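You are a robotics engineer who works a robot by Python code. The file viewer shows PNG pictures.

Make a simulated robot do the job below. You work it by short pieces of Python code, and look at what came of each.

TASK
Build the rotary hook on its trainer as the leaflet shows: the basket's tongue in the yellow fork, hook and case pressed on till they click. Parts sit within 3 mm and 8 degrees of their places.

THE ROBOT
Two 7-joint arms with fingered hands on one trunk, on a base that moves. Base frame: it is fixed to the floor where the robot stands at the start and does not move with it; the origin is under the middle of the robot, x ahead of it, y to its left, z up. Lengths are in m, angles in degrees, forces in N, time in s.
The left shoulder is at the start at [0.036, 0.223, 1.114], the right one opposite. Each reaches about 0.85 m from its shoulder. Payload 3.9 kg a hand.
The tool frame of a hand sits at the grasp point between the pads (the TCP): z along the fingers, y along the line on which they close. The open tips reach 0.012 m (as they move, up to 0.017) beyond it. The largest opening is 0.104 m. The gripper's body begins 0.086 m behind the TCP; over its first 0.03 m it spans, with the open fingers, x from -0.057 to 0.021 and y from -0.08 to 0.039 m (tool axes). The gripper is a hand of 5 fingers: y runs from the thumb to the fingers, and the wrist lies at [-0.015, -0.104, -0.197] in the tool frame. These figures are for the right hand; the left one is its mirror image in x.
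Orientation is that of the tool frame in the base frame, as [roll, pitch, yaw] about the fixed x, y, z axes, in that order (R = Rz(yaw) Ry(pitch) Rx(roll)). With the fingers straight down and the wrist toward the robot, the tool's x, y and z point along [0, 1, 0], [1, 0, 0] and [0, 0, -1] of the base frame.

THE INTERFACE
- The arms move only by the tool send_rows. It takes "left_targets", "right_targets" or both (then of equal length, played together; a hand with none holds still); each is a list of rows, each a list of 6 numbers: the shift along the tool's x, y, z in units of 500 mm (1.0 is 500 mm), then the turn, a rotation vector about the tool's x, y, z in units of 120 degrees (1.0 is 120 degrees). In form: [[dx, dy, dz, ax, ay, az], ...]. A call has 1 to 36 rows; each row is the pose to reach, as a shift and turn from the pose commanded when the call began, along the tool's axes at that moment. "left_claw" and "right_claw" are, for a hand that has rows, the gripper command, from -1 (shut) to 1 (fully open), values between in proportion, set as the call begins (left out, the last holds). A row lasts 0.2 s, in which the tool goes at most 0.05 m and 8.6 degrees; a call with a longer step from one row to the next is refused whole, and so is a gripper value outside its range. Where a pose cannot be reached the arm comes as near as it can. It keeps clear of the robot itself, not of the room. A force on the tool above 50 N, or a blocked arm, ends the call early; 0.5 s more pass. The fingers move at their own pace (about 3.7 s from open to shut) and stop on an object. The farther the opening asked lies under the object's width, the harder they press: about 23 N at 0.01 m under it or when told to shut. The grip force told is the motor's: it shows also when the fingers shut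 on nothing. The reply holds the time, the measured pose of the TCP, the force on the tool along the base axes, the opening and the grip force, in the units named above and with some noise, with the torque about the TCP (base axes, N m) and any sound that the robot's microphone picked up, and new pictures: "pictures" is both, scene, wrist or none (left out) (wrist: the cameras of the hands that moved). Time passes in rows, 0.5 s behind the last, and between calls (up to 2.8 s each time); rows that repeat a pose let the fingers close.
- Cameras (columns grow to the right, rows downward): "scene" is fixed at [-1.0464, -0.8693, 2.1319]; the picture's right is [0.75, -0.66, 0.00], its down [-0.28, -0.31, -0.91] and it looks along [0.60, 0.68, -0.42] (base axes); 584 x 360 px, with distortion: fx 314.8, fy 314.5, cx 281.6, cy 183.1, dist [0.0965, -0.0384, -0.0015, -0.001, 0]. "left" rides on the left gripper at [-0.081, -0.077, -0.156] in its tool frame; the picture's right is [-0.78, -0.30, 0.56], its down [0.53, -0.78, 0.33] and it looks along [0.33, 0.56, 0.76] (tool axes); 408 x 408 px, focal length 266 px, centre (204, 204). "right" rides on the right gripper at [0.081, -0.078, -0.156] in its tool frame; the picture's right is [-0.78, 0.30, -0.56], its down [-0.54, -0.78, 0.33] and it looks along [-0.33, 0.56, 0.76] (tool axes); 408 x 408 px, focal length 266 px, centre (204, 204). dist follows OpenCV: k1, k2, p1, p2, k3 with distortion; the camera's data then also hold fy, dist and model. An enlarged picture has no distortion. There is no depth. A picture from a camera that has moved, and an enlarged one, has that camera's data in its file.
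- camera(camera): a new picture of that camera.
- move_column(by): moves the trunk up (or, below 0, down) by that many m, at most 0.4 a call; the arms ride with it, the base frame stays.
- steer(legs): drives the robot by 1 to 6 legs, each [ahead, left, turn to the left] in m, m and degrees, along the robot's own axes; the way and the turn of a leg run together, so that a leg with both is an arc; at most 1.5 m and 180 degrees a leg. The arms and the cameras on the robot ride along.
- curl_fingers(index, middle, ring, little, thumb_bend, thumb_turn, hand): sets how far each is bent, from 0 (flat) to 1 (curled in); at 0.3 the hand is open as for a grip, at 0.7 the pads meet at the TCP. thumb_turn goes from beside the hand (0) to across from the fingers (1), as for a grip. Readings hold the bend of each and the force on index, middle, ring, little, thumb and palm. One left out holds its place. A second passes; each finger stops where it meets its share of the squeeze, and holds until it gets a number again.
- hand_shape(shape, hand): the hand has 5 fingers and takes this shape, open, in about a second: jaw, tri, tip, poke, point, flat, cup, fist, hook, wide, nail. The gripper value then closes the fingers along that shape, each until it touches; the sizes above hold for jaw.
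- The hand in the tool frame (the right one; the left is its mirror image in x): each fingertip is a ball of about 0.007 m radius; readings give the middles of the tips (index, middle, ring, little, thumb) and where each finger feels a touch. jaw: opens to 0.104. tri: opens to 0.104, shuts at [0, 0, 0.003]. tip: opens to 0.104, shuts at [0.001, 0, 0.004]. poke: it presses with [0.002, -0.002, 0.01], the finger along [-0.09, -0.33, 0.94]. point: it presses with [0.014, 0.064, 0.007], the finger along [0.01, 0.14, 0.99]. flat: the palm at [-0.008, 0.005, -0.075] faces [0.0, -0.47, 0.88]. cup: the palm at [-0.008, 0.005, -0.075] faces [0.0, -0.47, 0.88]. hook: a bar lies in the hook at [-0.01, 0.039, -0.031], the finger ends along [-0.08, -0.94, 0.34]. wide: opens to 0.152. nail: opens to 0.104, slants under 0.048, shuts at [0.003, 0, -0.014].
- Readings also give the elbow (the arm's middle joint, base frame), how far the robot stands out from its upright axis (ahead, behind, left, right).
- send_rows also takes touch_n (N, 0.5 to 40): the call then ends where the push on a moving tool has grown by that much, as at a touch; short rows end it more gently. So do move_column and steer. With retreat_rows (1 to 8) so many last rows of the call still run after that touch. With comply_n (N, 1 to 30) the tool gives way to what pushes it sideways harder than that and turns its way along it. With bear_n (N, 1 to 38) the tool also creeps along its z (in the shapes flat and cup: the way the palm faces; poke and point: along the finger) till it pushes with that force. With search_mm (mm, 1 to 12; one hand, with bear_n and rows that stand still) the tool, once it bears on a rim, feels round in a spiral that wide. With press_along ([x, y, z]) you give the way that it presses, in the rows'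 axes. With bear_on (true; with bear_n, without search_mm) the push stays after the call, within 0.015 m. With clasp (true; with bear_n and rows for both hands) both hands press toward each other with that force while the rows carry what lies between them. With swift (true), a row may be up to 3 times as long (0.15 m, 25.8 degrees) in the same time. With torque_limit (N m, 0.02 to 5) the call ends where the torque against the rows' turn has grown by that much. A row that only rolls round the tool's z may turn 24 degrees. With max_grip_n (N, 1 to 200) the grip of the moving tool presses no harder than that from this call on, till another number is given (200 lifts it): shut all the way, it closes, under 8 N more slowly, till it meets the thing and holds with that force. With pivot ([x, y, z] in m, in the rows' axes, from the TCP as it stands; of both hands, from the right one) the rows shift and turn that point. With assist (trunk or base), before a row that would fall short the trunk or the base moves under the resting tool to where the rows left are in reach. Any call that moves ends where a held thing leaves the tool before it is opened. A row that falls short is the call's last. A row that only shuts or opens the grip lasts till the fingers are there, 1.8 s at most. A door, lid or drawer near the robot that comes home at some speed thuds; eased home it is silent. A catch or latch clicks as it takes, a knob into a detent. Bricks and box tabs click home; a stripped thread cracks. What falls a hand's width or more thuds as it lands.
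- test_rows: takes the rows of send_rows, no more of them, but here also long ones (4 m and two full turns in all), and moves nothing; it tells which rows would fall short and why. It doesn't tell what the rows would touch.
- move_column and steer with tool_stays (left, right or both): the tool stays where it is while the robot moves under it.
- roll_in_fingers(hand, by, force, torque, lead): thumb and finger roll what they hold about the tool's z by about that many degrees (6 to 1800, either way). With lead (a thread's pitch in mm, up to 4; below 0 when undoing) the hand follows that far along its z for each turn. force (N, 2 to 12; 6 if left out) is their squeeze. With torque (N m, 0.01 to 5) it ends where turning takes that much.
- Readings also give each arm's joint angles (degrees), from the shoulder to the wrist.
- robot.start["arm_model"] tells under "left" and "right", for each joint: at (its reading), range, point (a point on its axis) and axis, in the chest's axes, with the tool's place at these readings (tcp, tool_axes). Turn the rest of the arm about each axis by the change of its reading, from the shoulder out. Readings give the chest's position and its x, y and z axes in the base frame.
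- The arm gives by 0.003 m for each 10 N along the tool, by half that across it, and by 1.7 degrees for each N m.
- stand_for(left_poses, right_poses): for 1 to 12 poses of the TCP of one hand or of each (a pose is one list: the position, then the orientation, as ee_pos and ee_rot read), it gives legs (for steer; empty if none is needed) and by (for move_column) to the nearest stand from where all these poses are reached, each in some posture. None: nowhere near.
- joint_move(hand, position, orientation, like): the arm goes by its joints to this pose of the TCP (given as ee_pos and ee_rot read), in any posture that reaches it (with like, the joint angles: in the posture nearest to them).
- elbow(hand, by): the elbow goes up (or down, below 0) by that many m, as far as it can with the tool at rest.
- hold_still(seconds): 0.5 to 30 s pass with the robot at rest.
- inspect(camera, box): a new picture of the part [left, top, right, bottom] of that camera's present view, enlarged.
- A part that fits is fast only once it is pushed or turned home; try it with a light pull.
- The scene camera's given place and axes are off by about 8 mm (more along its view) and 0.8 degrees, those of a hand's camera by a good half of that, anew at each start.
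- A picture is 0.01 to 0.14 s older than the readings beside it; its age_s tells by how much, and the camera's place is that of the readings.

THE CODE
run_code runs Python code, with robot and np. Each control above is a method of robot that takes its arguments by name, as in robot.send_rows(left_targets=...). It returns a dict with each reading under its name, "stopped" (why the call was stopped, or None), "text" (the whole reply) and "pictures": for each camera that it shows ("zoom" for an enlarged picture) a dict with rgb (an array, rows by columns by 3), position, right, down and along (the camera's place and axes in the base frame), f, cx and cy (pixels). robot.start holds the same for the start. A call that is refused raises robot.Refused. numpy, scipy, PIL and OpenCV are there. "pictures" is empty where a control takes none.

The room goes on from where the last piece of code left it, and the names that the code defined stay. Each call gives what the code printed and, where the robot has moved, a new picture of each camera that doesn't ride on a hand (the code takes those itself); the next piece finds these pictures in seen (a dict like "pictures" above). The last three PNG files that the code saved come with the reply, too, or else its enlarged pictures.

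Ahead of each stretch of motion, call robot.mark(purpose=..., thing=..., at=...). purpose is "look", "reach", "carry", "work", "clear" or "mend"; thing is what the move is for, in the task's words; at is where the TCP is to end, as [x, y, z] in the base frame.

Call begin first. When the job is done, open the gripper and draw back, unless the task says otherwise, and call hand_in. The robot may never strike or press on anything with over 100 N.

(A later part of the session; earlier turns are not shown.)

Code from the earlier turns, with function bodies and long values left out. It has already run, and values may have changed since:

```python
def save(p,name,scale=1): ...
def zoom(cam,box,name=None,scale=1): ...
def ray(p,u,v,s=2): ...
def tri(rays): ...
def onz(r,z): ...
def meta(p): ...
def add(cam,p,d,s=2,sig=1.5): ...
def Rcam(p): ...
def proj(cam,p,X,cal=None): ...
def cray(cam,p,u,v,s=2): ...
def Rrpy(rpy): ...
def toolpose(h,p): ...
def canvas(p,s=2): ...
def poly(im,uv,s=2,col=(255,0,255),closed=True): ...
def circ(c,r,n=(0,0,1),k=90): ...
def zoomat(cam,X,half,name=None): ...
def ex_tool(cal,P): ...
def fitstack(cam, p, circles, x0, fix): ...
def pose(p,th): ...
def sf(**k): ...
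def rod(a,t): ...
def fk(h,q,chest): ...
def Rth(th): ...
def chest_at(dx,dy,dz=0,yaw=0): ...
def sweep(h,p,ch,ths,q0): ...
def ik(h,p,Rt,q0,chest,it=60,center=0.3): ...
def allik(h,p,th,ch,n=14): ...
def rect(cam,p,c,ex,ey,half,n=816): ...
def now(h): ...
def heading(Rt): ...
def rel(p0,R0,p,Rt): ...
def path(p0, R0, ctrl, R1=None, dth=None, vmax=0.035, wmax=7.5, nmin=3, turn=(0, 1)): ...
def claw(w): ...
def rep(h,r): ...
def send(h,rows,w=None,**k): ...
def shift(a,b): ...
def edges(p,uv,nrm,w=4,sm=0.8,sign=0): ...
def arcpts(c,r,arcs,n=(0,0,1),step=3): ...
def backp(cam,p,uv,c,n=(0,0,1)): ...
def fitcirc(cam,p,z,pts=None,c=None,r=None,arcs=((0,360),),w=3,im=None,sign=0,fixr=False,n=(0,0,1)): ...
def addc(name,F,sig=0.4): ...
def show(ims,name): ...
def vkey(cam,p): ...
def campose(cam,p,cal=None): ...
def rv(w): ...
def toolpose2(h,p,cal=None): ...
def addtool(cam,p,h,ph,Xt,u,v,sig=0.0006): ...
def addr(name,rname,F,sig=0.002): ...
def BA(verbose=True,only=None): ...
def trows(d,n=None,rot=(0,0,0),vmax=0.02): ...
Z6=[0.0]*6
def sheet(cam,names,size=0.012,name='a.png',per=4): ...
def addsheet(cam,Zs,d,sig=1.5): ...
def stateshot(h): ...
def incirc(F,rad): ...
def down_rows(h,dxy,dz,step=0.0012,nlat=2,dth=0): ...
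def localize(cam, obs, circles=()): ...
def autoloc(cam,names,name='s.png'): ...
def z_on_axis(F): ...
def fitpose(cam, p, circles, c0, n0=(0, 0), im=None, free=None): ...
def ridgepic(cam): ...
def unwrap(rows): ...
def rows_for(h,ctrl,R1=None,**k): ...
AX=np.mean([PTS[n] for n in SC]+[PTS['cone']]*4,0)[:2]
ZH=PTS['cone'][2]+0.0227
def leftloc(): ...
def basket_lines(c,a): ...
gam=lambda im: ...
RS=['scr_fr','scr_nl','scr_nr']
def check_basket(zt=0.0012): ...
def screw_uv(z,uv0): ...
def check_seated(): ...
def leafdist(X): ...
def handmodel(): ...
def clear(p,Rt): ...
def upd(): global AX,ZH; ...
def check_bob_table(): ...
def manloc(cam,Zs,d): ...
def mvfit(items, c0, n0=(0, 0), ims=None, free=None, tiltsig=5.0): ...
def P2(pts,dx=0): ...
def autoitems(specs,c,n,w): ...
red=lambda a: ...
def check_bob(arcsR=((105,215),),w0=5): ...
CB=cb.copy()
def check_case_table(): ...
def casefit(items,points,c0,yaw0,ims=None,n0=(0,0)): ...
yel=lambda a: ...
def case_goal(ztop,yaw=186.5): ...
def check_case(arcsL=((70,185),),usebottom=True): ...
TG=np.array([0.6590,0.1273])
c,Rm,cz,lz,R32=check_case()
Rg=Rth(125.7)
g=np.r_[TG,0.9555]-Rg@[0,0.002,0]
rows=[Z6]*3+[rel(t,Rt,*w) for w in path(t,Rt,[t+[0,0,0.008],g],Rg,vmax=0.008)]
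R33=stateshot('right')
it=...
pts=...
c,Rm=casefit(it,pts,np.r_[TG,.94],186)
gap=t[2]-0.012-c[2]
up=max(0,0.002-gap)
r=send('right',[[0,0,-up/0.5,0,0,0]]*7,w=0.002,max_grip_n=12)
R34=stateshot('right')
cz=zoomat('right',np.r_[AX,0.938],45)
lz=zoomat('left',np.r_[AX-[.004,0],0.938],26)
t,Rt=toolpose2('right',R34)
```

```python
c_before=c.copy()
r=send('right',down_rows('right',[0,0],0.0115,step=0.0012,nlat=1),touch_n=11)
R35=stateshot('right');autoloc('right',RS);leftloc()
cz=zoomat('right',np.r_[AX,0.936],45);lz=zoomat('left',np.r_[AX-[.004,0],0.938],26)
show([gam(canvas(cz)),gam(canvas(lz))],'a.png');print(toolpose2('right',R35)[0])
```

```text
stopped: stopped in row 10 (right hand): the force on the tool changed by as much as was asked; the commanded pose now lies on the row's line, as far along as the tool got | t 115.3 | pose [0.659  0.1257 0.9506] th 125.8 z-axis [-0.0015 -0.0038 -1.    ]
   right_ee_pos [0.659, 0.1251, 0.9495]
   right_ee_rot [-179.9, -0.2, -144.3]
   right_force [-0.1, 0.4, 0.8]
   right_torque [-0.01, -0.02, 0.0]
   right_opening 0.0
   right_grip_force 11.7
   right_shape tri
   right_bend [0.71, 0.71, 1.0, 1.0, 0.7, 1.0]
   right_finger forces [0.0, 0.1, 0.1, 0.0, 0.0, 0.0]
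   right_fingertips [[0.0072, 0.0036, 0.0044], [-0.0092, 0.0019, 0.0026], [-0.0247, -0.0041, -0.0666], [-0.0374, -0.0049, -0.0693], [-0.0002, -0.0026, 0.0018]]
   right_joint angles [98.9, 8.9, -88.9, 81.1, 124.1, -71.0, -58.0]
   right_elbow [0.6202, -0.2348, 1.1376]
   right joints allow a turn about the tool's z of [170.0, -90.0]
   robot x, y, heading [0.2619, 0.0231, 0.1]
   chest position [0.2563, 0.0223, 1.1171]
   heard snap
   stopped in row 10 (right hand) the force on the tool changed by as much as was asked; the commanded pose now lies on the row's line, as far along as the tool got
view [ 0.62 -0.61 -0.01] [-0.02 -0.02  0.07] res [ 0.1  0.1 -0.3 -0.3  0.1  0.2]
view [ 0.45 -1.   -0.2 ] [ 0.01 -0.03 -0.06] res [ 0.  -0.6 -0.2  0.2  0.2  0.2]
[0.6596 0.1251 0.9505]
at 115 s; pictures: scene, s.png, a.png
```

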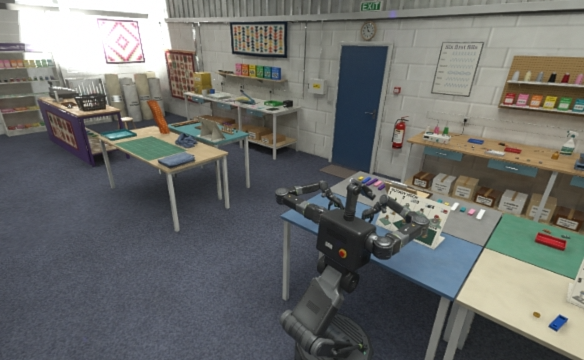

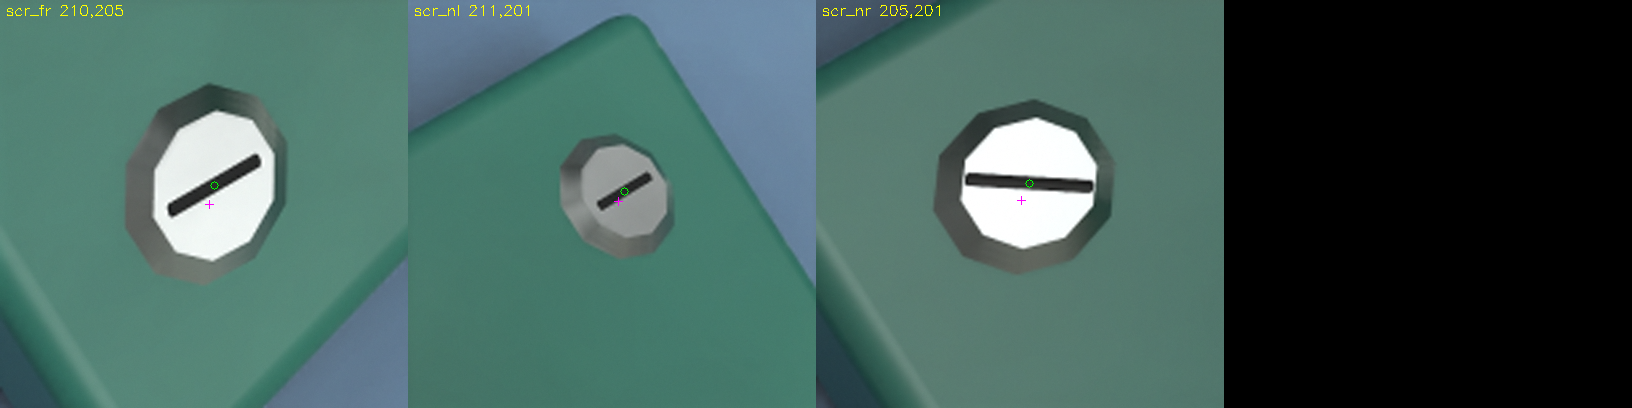

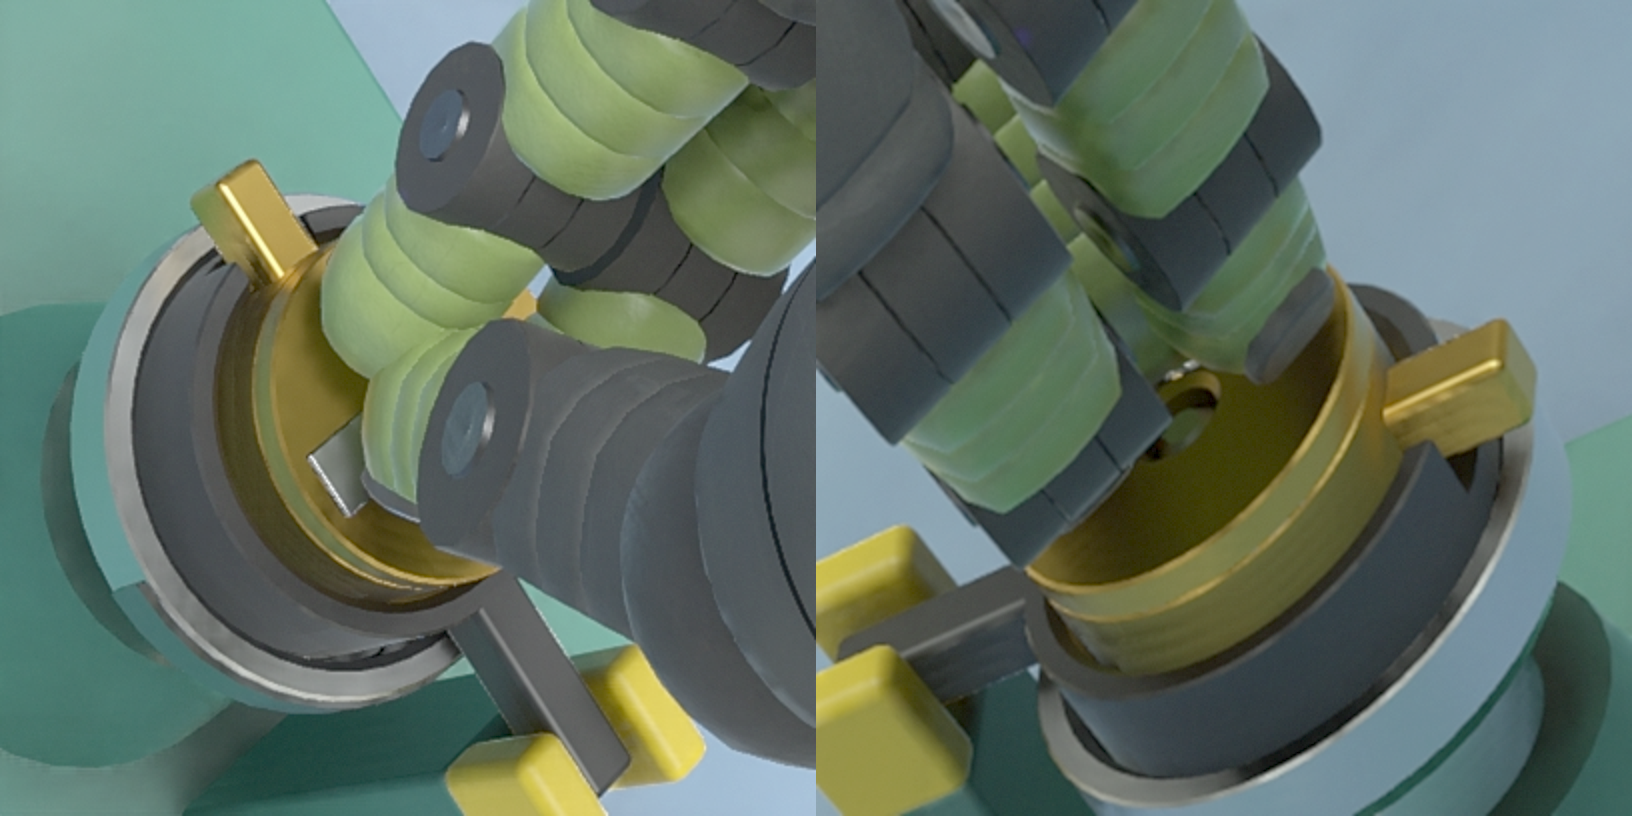

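```python
t,Rt=toolpose2('right',R35);Rg=Rth(125.7);g=np.r_[TG,0.9428]-Rg@[-0.0005,-0.0003,0]
rows=[rel(t,Rt,np.r_[t[:2]+(g[:2]-t[:2])*f,t[2]+0.002],Rg) for f in(0.3,0.6,1,1,1,1,1)]+[rel(t,Rt,g+[0,0,d],Rg) for d in(0.007,0.004,0.0015,0)]
r=send('right',rows,w=0.038,touch_n=4)
def look():
    R_=stateshot('right');autoloc('right',RS);leftloc()
    cz=zoomat('right',np.r_[AX,0.934],45);lz=zoomat('left',np.r_[AX-[.004,0],0.934],26);ims={'right':gam(canvas(cz)),'left':gam(canvas(lz))}
    for cam,p in(('right',cz),('left',lz)):
        poly(ims[cam],proj(cam,p,circ(CB,.0187)),col=(0,255,255));poly(ims[cam],proj(cam,p,circ(np.r_[TG,.9385],.01524)))
    show([ims['right'],ims['left']],'a.png');print('tcp',toolpose2('right',R_)[0]);return R_,cz,lz
R36,cz36,lz36=look()
```

```text
stopped: None | t 118.0 | pose [0.657  0.1282 0.9424] th 125.7 z-axis [-0.0018 -0.0032 -1.    ]
   right_ee_pos [0.6574, 0.1265, 0.9418]
   right_ee_rot [-179.9, -0.1, -144.3]
   right_force [0.0, 0.1, -0.2]
   right_torque [0.0, -0.01, 0.02]
   right_opening 0.038
   right_grip_force 0.0
   right_shape tri
   right_bend [0.55, 0.55, 0.95, 0.96, 0.56, 1.0]
   right_finger forces [0.1, 0.0, 0.1, 0.0, 0.0, 0.0]
   right_fingertips [[0.0088, 0.0264, 0.0046], [-0.0084, 0.0255, 0.0038], [-0.0253, -0.0073, -0.0558], [-0.0368, -0.0084, -0.0613], [0.0, -0.0273, 0.0036]]
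   right_joint angles [98.0, 8.8, -89.2, 81.5, 123.2, -70.2, -58.0]
   right_elbow [0.6192, -0.2336, 1.1314]
   right joints allow a turn about the tool's z of [170.0, -90.0]
   robot x, y, heading [0.2619, 0.0231, 0.1]
   chest position [0.2563, 0.0223, 1.1172]
view [ 0.93 -1.38 -0.7 ] [-0.02 -0.01  0.08] res [-0.1 -0.  -0.2 -0.4  0.2  0.4]
view [ 0.1  -1.39 -0.04] [ 0.02 -0.05 -0.05] res [-0.4 -0.8  0.3  0.1  0.1  0.5]
tcp [0.6578 0.1268 0.9417]
at 118 s; pictures: scene, s.png, a.png
```

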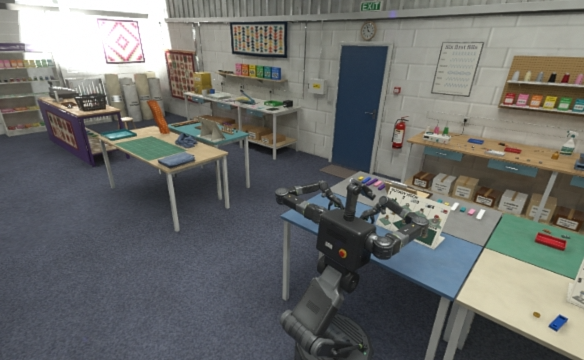

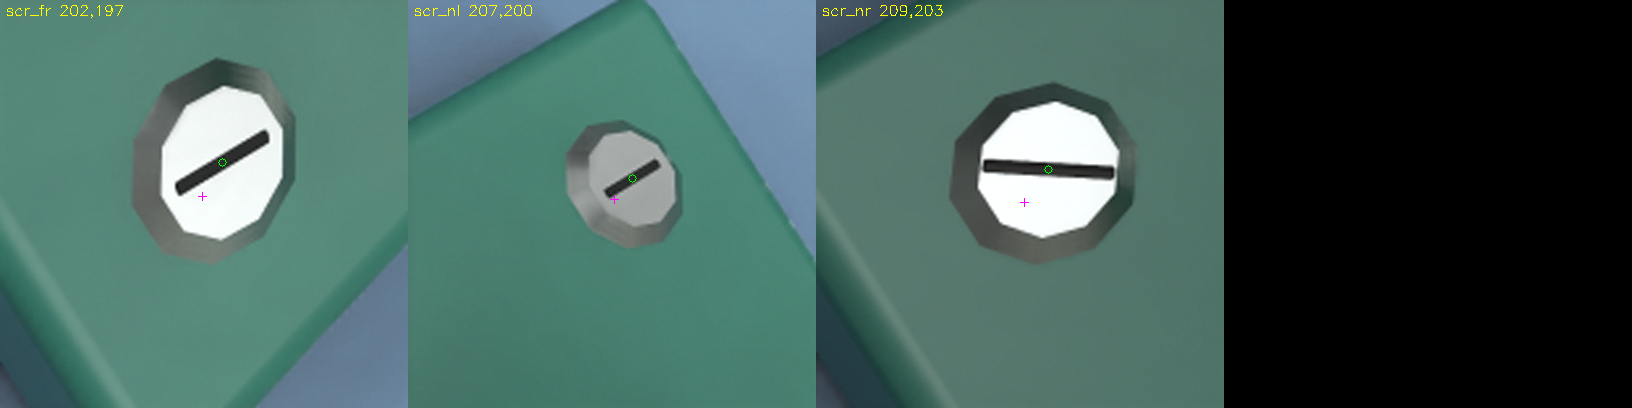

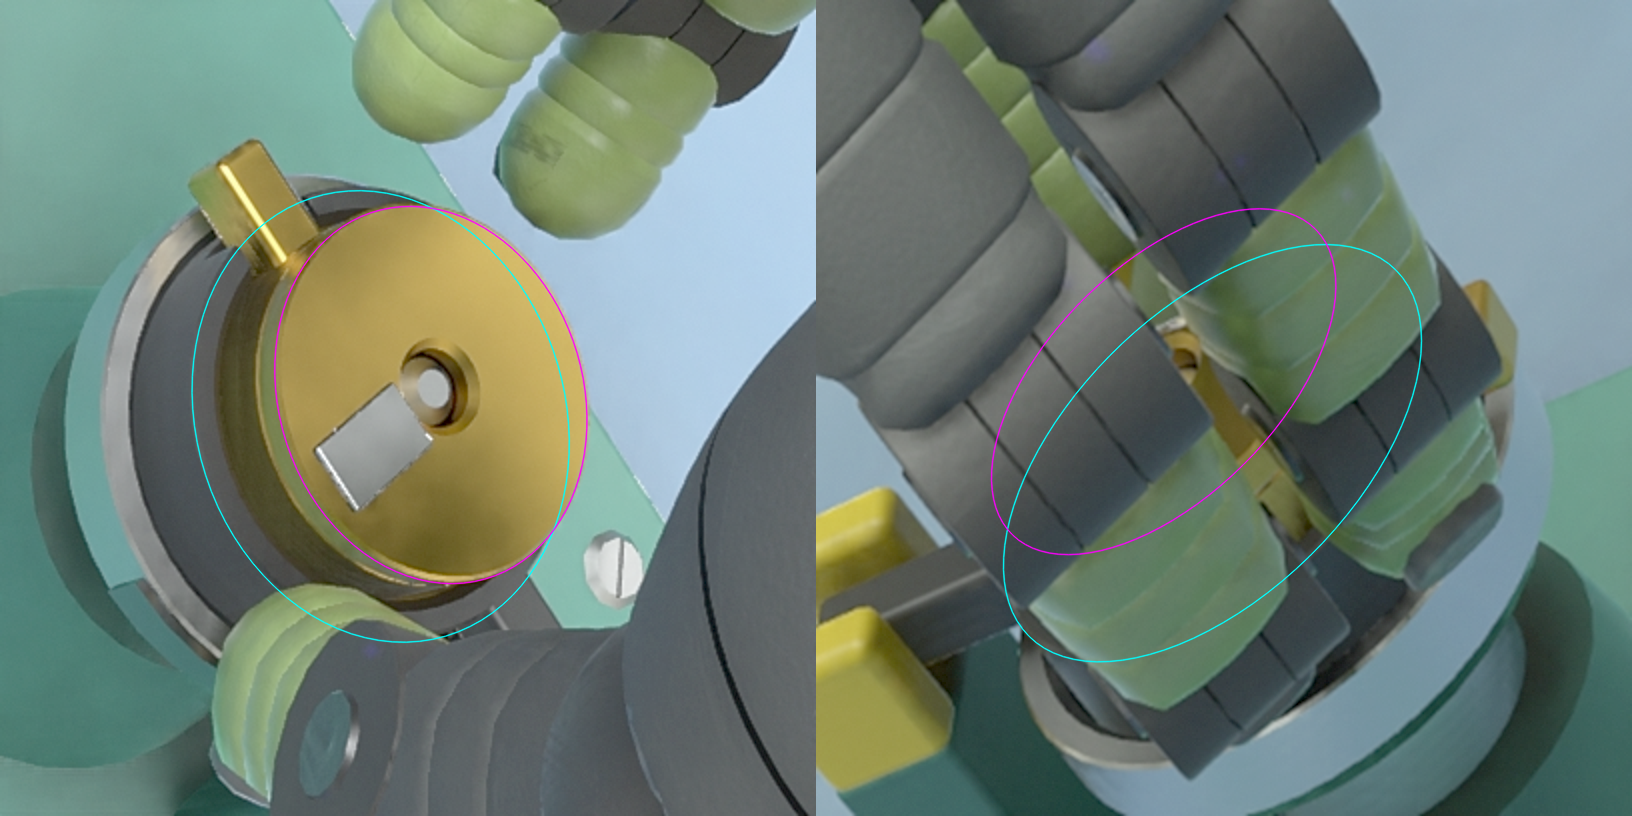

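```python
t,Rt=toolpose2('right',R36);row=rel(t,Rt,t+[0.0005,0.0003,0.0004],Rt)
r=robot.send_rows(right_targets=[row]*7,right_claw=-1.0,max_grip_n=6);print(r['right_grip_force'],r['right_opening'],r['right_force'],r['right_touch'],r.get('heard'))
R37,cz37,lz37=look()
r=send('right',[[0,0,-0.001/0.5,0,0,0],[0,0,-0.0018/0.5,0,0,0]])
R38,cz38,lz38=look()
show([gam(canvas(cz37)),gam(canvas(lz37))],'b.png')
```

```text
4.2 0.0222 [-0.4, 0.7, 0.5] [[0.0055, 0.0116, 0.0037], [-0.0049, 0.0171, 0.011], None, None, [-0.0001, -0.0159, 0.0038]] None
view [ 2.82 -1.   -0.36] [-0.06 -0.05  0.05] res [ 0.2  0.2 -0.5 -0.1  0.1 -0. ]
view [ 0.11 -1.45 -0.1 ] [ 0.04 -0.06 -0.05] res [-0.5 -0.8  0.3 -0.   0.1  0.6]
tcp [0.6588 0.1278 0.9428]
stopped: None | t 121.4 | pose [0.6588 0.1286 0.9441] th 125.8 z-axis [-0.0028 -0.0015 -1.    ]
   right_ee_pos [0.6592, 0.1279, 0.9441]
   right_ee_rot [-179.9, -0.1, -144.3]
   right_force [0.4, -0.2, 0.4]
   right_torque [0.03, -0.05, -0.01]
   right_opening 0.0222
   right_grip_force 3.9
   right_shape tri
   right_bend [0.62, 0.6, 1.0, 1.0, 0.61, 1.0]
   right_finger forces [2.1, 3.3, 0.0, 0.0, 4.6, 0.1]
   right_fingertips [[0.0088, 0.0172, 0.0036], [-0.0092, 0.0199, 0.0039], [-0.026, -0.0061, -0.0619], [-0.0371, -0.0071, -0.0678], [-0.0004, -0.0211, 0.0027]]
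   right_touch [[0.006, 0.0116, 0.0042], [-0.005, 0.0177, 0.0121], None, None, [0.0005, -0.0167, 0.004]]
   right_joint angles [98.0, 8.7, -88.9, 81.0, 123.4, -70.6, -58.1]
   right_elbow [0.6208, -0.2319, 1.1294]
   right joints allow a turn about the tool's z of [170.0, -90.0]
   robot x, y, heading [0.2619, 0.0231, 0.1]
   chest position [0.2563, 0.0225, 1.1171]
view [ 0.64 -1.32 -0.23] [-0.05 -0.03  0.04] res [ 0.1  0.2 -0.4 -0.1  0.1 -0. ]
view [ 0.15 -1.37 -0.06] [ 0.03 -0.05 -0.06] res [-0.4 -0.8  0.2  0.   0.1  0.5]
tcp [0.6594 0.1272 0.9438]
at 121 s; pictures: scene, s.png, a.png, b.png
```

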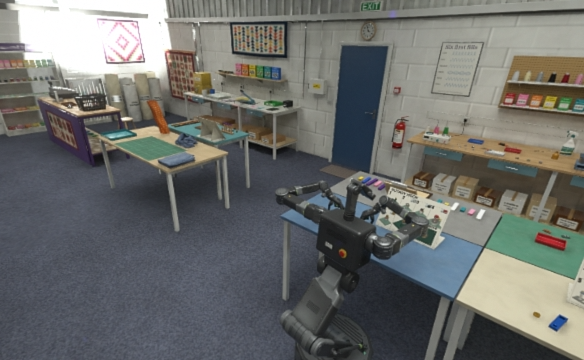

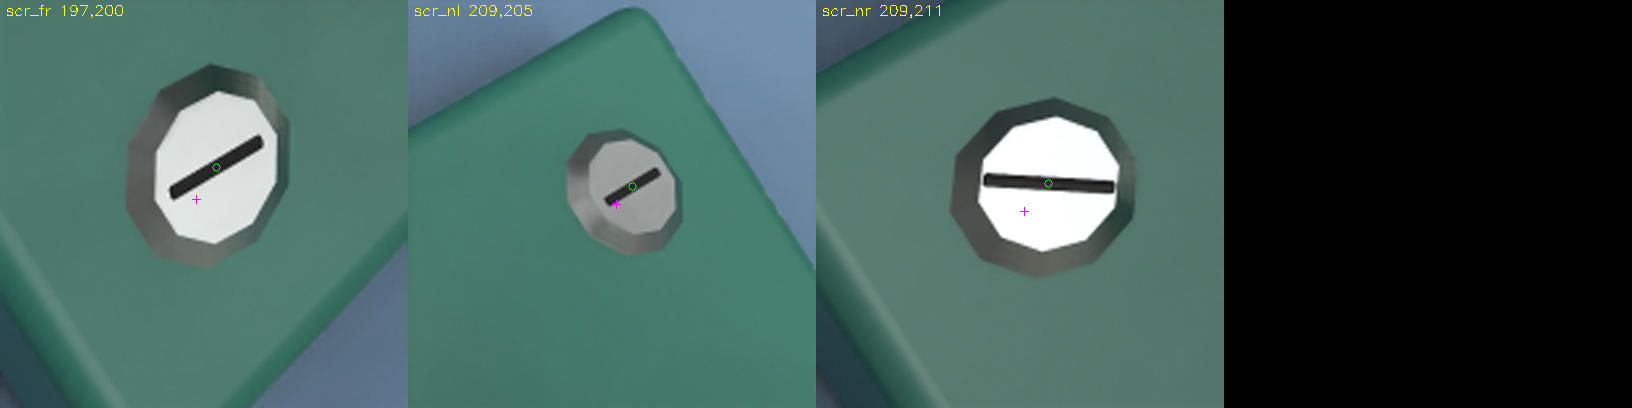

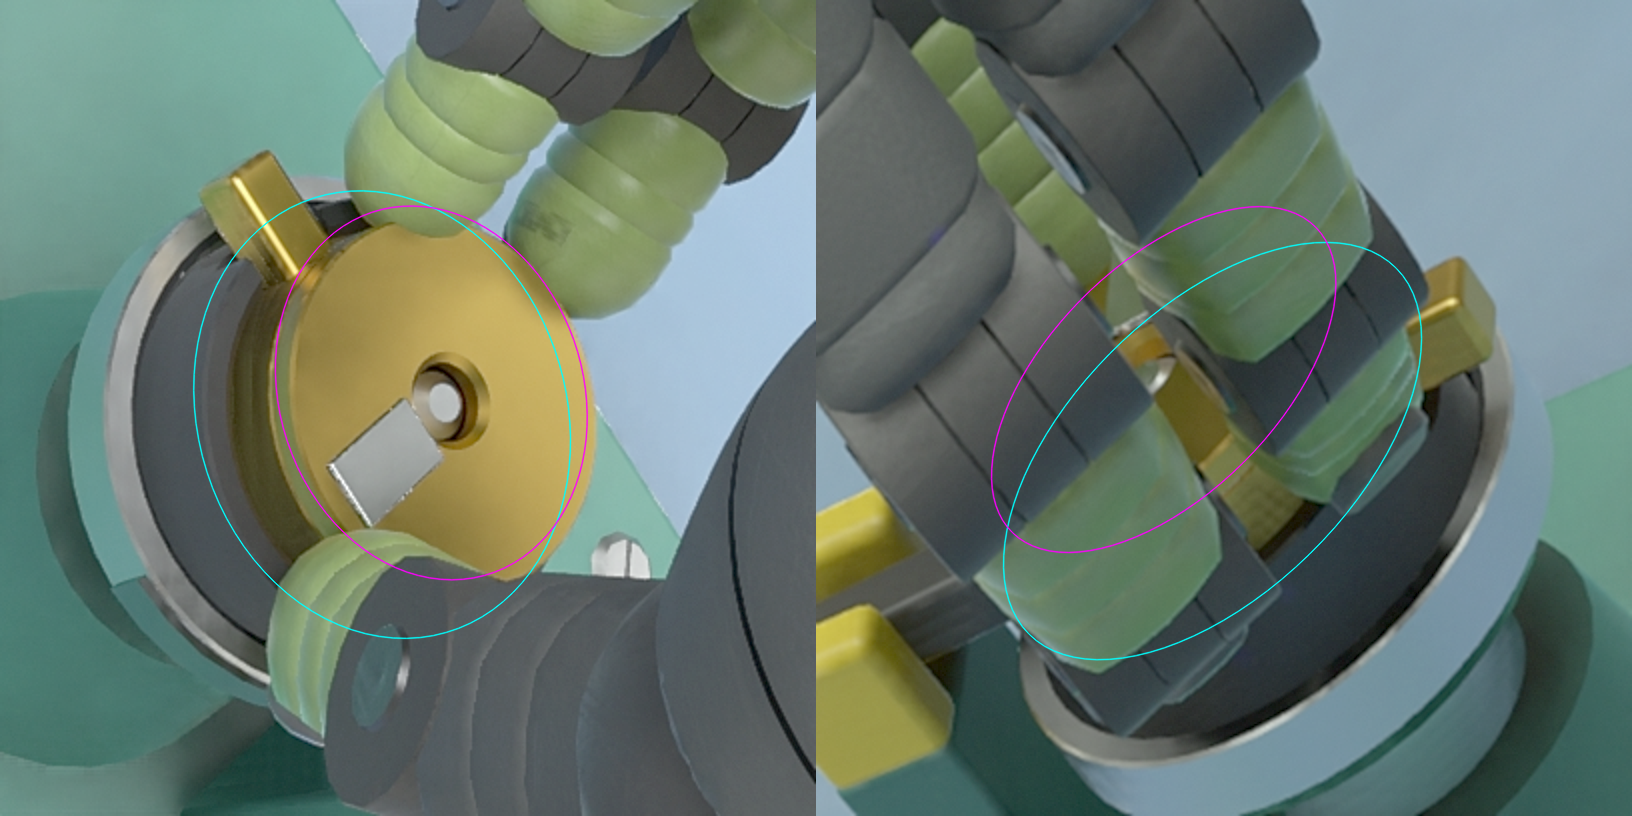

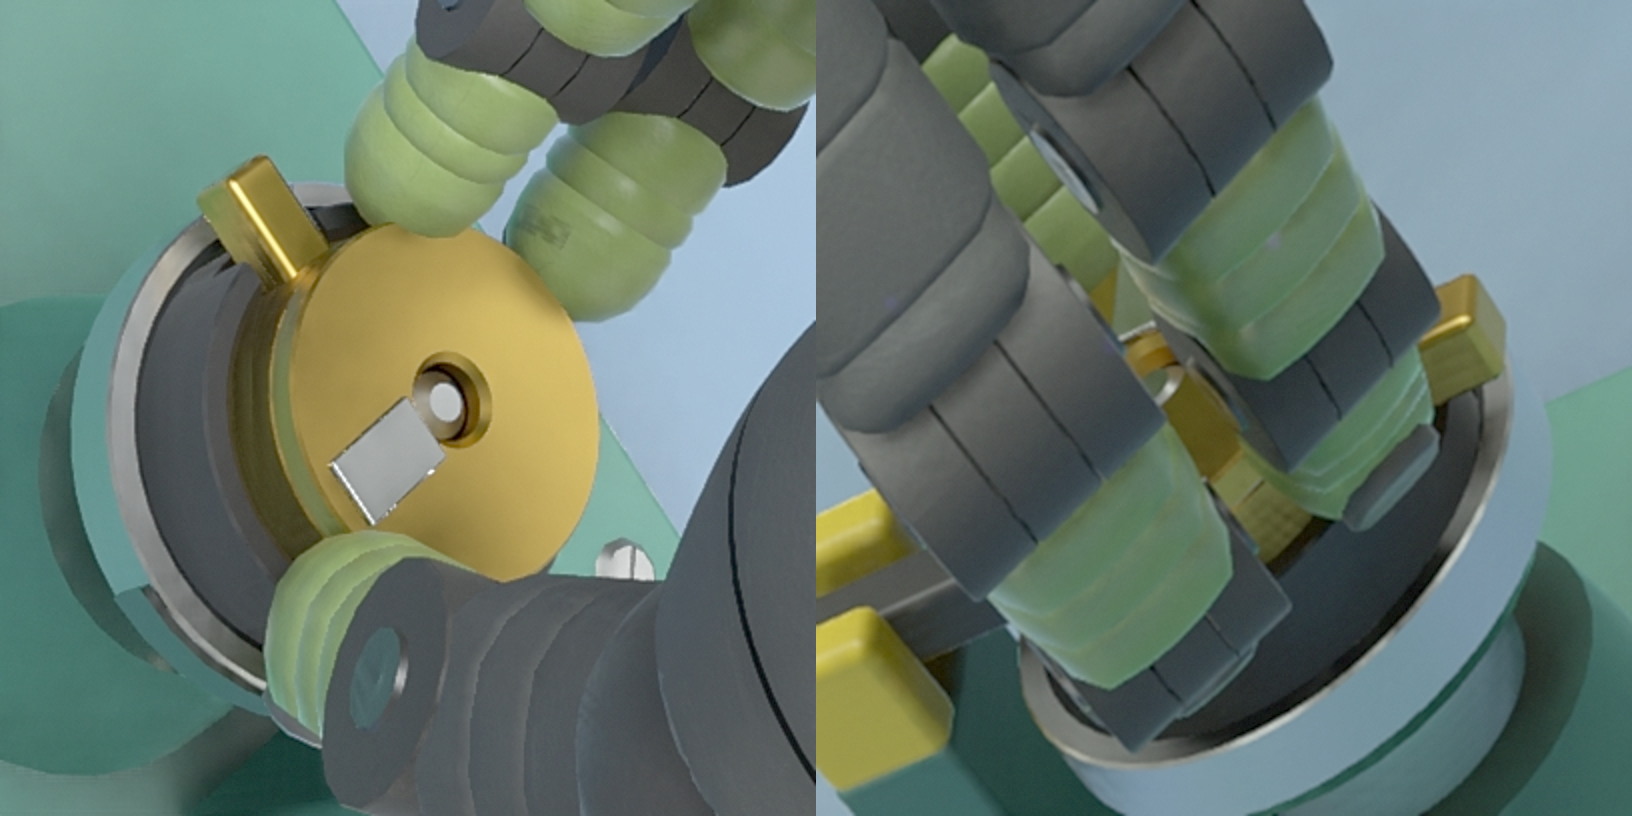

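```python
r=robot.send_rows(right_targets=[[0,0,0.001/0.5,0,0,0],[0,0,0.0017/0.5,0,0,0]]);print(r['right_force'],r.get('heard'))
robot.mark(purpose='clear',thing='case',at=[0.659,0.127,0.965])
r=send('right',[Z6]*3+[[0,0,-d/0.5,0,0,0] for d in(0.002,0.008,0.017,0.022)],w=0.06)
R39,cz39,lz39=look()
```

```text
[0.1, -0.2, 0.0] None
stopped: None | t 125.2 | pose [0.6569 0.1286 0.9644] th 125.8 z-axis [-0.0033 -0.0021 -1.    ]
   right_ee_pos [0.6586, 0.1285, 0.9642]
   right_ee_rot [-179.9, -0.1, -144.3]
   right_force [-0.1, -0.8, -0.4]
   right_torque [0.01, -0.02, 0.02]
   right_opening 0.0592
   right_grip_force 0.0
   right_shape tri
   right_bend [0.47, 0.47, 0.95, 0.96, 0.48, 1.0]
   right_finger forces [0.1, 0.0, 0.0, 0.0, 0.1, 0.0]
   right_fingertips [[0.0097, 0.0363, 0.0034], [-0.0088, 0.0379, 0.0044], [-0.0249, -0.007, -0.056], [-0.0371, -0.0082, -0.062], [-0.0014, -0.0375, 0.003]]
   right_joint angles [99.5, 8.5, -87.3, 80.8, 124.1, -72.4, -56.9]
   right_elbow [0.6208, -0.2311, 1.1398]
   right joints allow a turn about the tool's z of [160.0, -80.0]
   robot x, y, heading [0.2619, 0.0231, 0.1]
   chest position [0.2563, 0.0223, 1.1171]
view [ 1.45 -1.45 -0.25] [-0.06 -0.04  0.01] res [ 0.2  0.2 -0.4  0.1  0.1 -0.2]
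view [ 0.1  -1.29 -0.04] [ 0.02 -0.05 -0.05] res [-0.4 -0.8  0.3  0.1  0.1  0.5]
tcp [0.6585 0.127  0.9641]
at 125 s; pictures: scene, s.png, a.png
```

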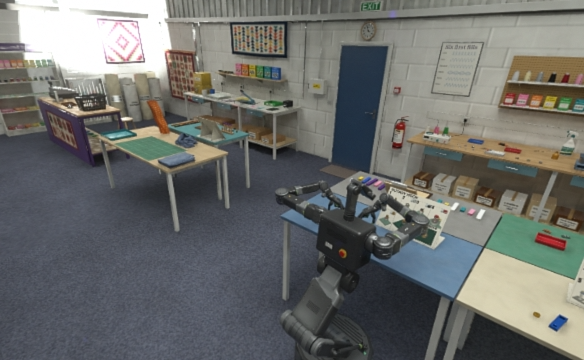

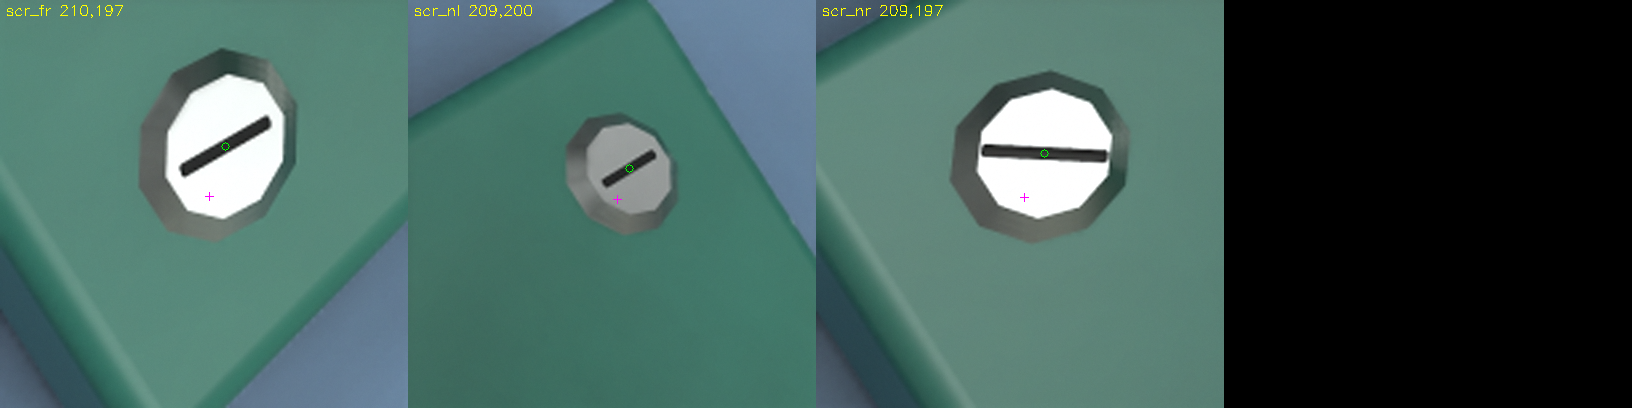

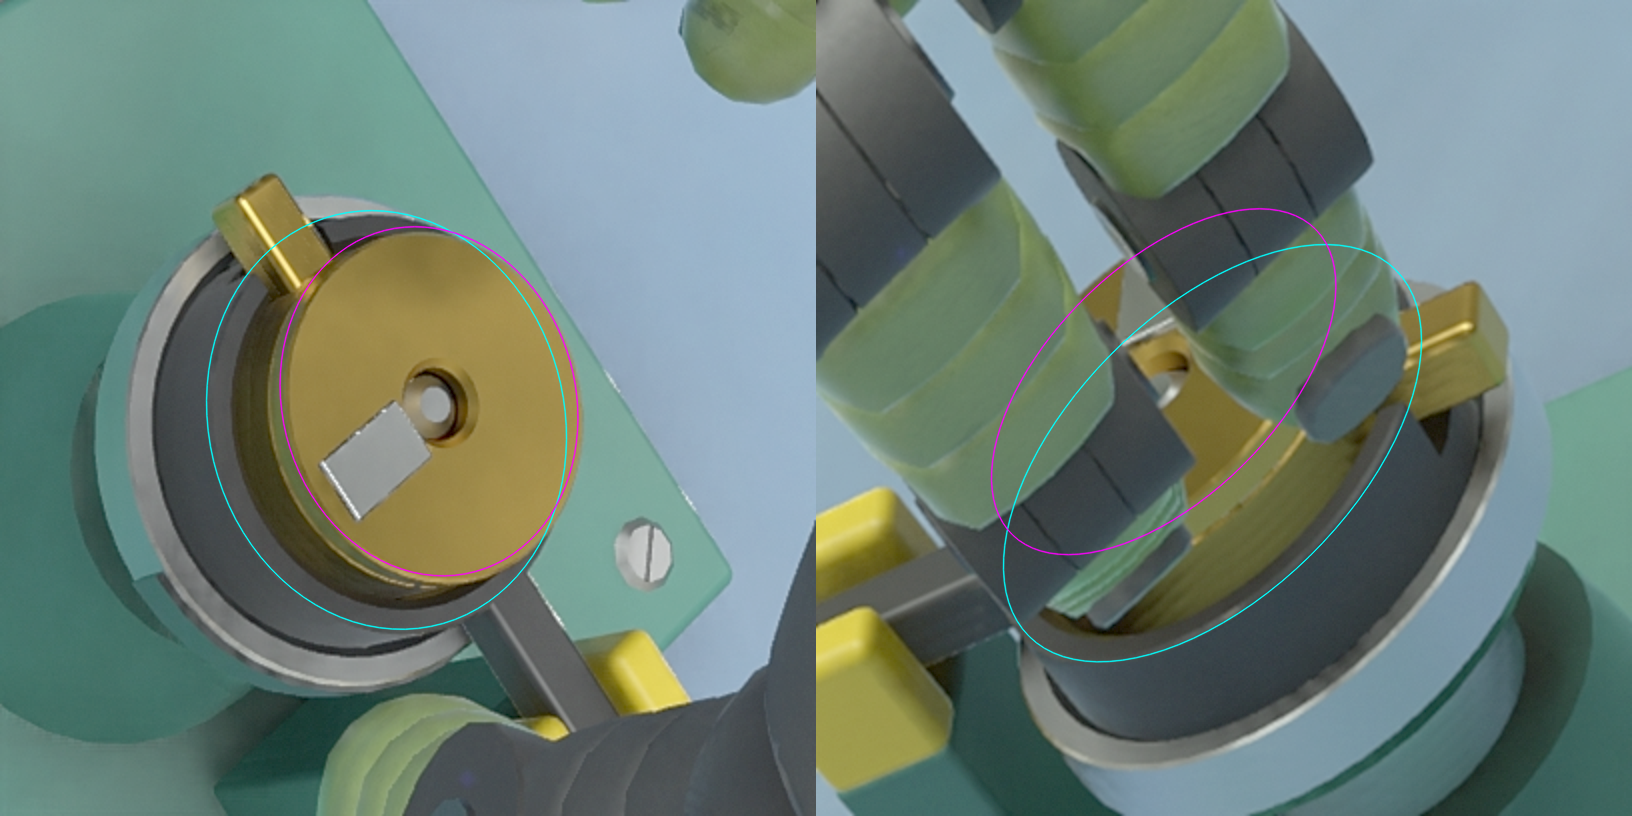

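```python
g=np.array([0.69,-0.08,1.03]);robot.mark(purpose='clear',thing='case',at=g.tolist())
p0,R0=now('right');rows=rows_for('right',[p0+[0,0,0.07],g],Rth(92),turn=(0.1,1));tr=robot.test_rows(right_targets=rows);print(tr['text'])
if tr['text'].startswith('every row'): r=send('right',rows,w=0.104)
R40=stateshot('right');autoloc('right',['scr_nl','scr_nr','scr_fr']);leftloc()
cz=zoomat('right',np.r_[AX+[.006,0],0.928],30);lz=zoomat('left',np.r_[AX+[.006,0],0.928],32)
show([gam(canvas(cz)),gam(canvas(lz))],'a.png')
z=zoom('scene',[300,165,500,290],'b.png',2)
```

```text
every row is in reach
right fingertips at the last pose, as now bent (base frame): [[0.68, -0.044, 1.026], [0.698, -0.044, 1.026], [0.715, -0.087, 1.086], [0.727, -0.088, 1.092], [0.692, -0.119, 1.027]]
stopped: None | t 127.4 | pose [ 0.6876 -0.0807  1.0304] th 91.9 z-axis [ 0.0016  0.0006 -1.    ]
   right_ee_pos [0.6893, -0.0819, 1.0307]
   right_ee_rot [-179.9, -0.1, -178.2]
   right_force [0.1, -0.7, 1.1]
   right_torque [0.02, 0.02, 0.01]
   right_opening 0.1038
   right_grip_force 0.1
   right_shape tri
   right_bend [0.3, 0.3, 0.95, 0.96, 0.33, 0.97]
   right_finger forces [0.0, 0.1, 0.0, 0.0, 0.1, 0.0]
   right_fingertips [[0.0093, 0.0579, 0.0028], [-0.0091, 0.0588, 0.0036], [-0.0249, -0.007, -0.056], [-0.0371, -0.0082, -0.062], [-0.0008, -0.0597, 0.0021]]
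   right_joint angles [108.2, 46.1, -87.7, 102.0, 123.0, -69.3, -37.0]
   right_elbow [0.5318, -0.4256, 1.174]
   right joints allow a turn about the tool's z of [220.0, -140.0]
   robot x, y, heading [0.2619, 0.0231, 0.1]
   chest position [0.2544, 0.021, 1.1203]
view [ 1.21 -0.9   0.3 ] [-0.01 -0.01  0.01] res [-0.5 -0.5  0.5  0.1 -0.   0.4]
view [ 0.08 -1.26  0.05] [ 0.01 -0.04 -0.05] res [-0.3 -0.6  0.1  0.1  0.1  0.3]
at 127 s; pictures: scene, s.png, a.png, b.png
```

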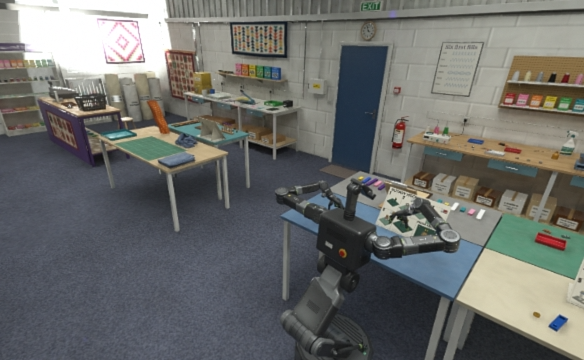

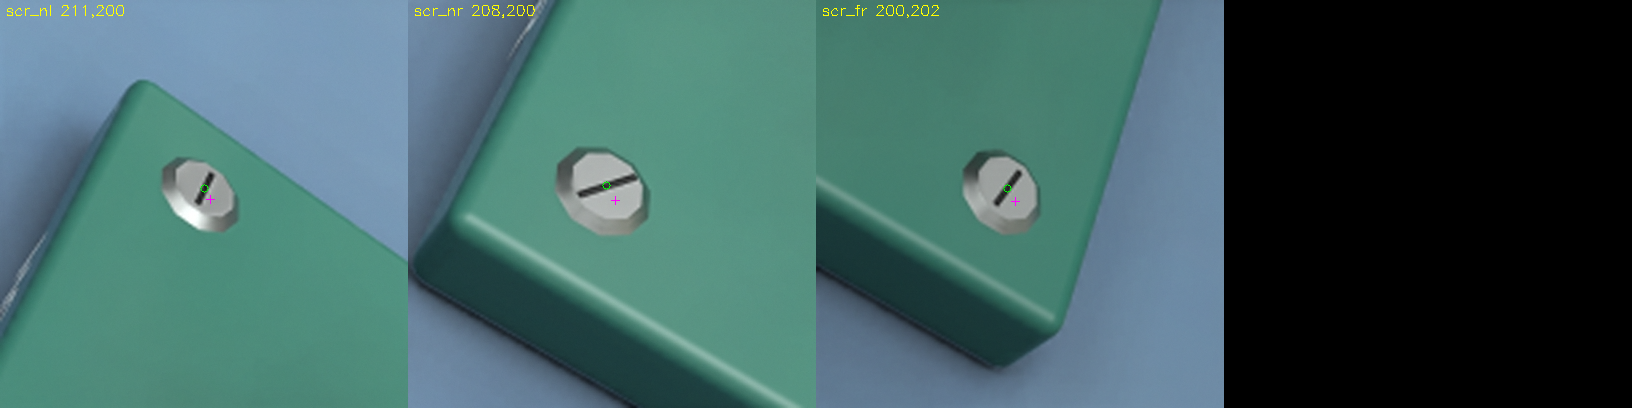

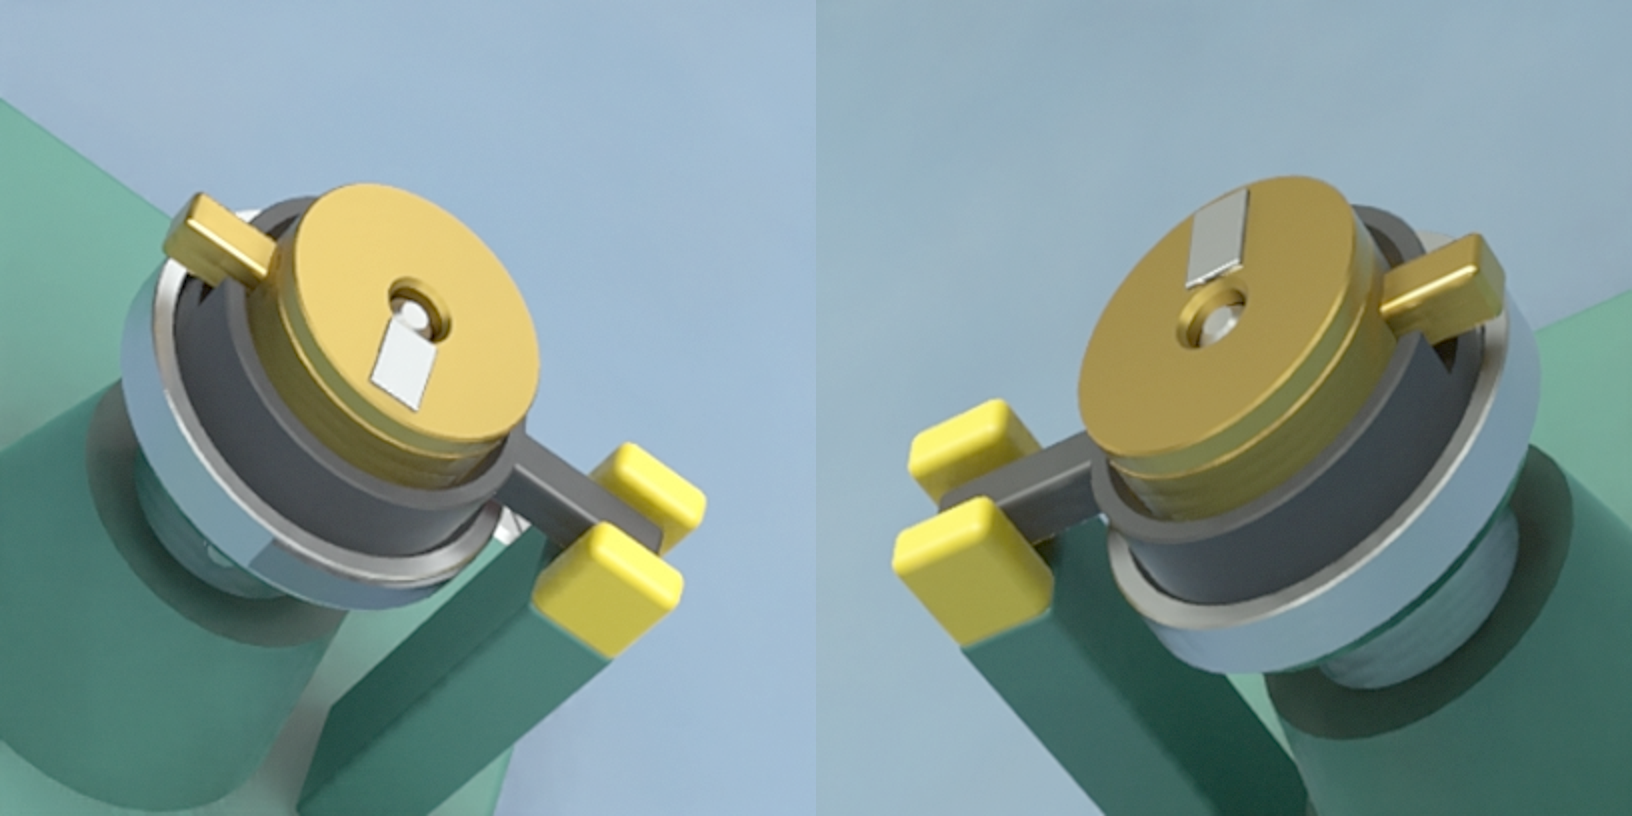

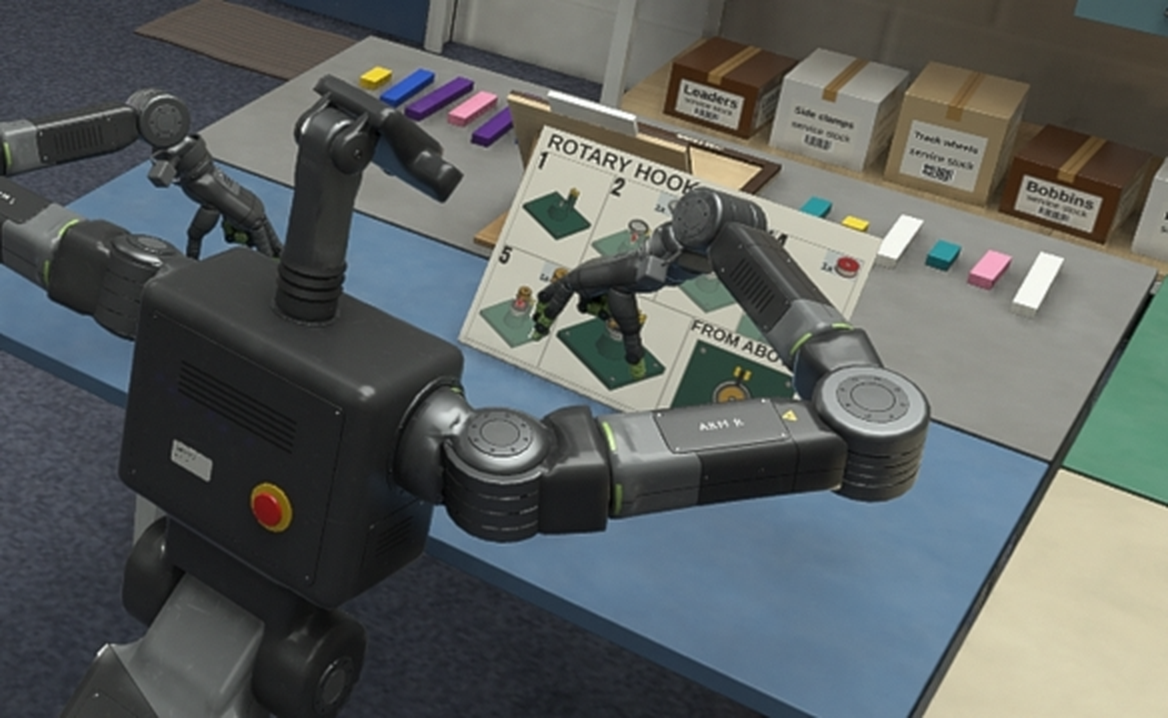

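```python
pts=[('right',cz,'lugA',(187,222)),('right',cz,'lugB',(199,192)),('right',cz,'la1',(370,380)),('right',cz,'la2',(417,411)),('right',cz,'la3',(391,316)),('right',cz,'la4',(438,346)),
('left',lz,'lugA',(1479-816,233)),('left',lz,'lugB',(1477-816,272)),('left',lz,'la1',(1249-816,187)),('left',lz,'la2',(1194-816,212)),('left',lz,'la3',(1241-816,261)),('left',lz,'la4',(1186-816,286))]
c,Rm=casefit([],pts,np.r_[TG,.939],187)
c,Rm=casefit(autoitems([('right',cz,.0005,.01524,((10,160),),yel),('left',lz,.0005,.01524,((230,380),),yel)],c,Rm[:,2],3),pts,c,187)
pin,e=tri([cray('right',cz,414,316),cray('left',lz,1217-816,320)]);print('pin',pin,e)
ims={'right':gam(canvas(cz)),'left':gam(canvas(lz))}
cb,nb=mvfit(autoitems([('left',lz,0,.0187,((25,165),(205,235))),('right',cz,0,.0187,((205,345),))],pin-[0,0,.0063],[0,0,1],2),CB,ims=ims)
ch,nh=mvfit(autoitems([('left',lz,0,.0222,((40,200),)),('right',cz,0,.0222,((195,345),))],np.r_[AX,ZH],[0,0,1],2),np.r_[AX,ZH],ims=ims)
print('axis',AX,'hook seat',ZH,'offsets mm',[(np.round((q[:2]-AX)*1000,1)) for q in(ch,cb,c)])
a=onz(cray('right',cz,527,434),cb[2]);b=onz(cray('right',cz,660,525),cb[2]);print('tongue dir',np.degrees(np.arctan2(*(b-a)[1::-1])))
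a=onz(cray('left',lz,1085-816,433),cb[2]);b=onz(cray('left',lz,945-816,495),cb[2]);print('tongue dir',np.degrees(np.arctan2(*(b-a)[1::-1])),'fork 6.4')
```

```text
top [0.6596 0.1272 0.9394] n [-0.0017 -0.0085  1.    ] tilt 0.5 yaw 188.0 bottom [0.6596 0.1274 0.9205] rms 0.086
top [0.6597 0.1273 0.9392] n [0.0025 0.0021 1.    ] tilt 0.2 yaw 187.8 bottom [0.6596 0.1273 0.9203] rms 0.065
pin [0.6597 0.1273 0.938 ] [0.0001, 0.0001]
top [0.6597 0.1273 0.9313] n [-0.0079 -0.0071  0.9999] tilt 0.6 {} rms 0.065
top [0.6593 0.1274 0.9232] n [ 0.0236 -0.0236  0.9994] tilt 1.9 {} rms 0.104
axis [0.6593 0.127 ] hook seat 0.9233448831394448 offsets mm [array([-0.1,  0.4]), array([0.4, 0.3]), array([0.3, 0.3])]
tongue dir 7.8008437172601885
tongue dir 5.9712489287253145 fork 6.4
at 127 s; pictures: none, as the robot has not moved
```

Request:
hand_in()

```text
Handed in.
```

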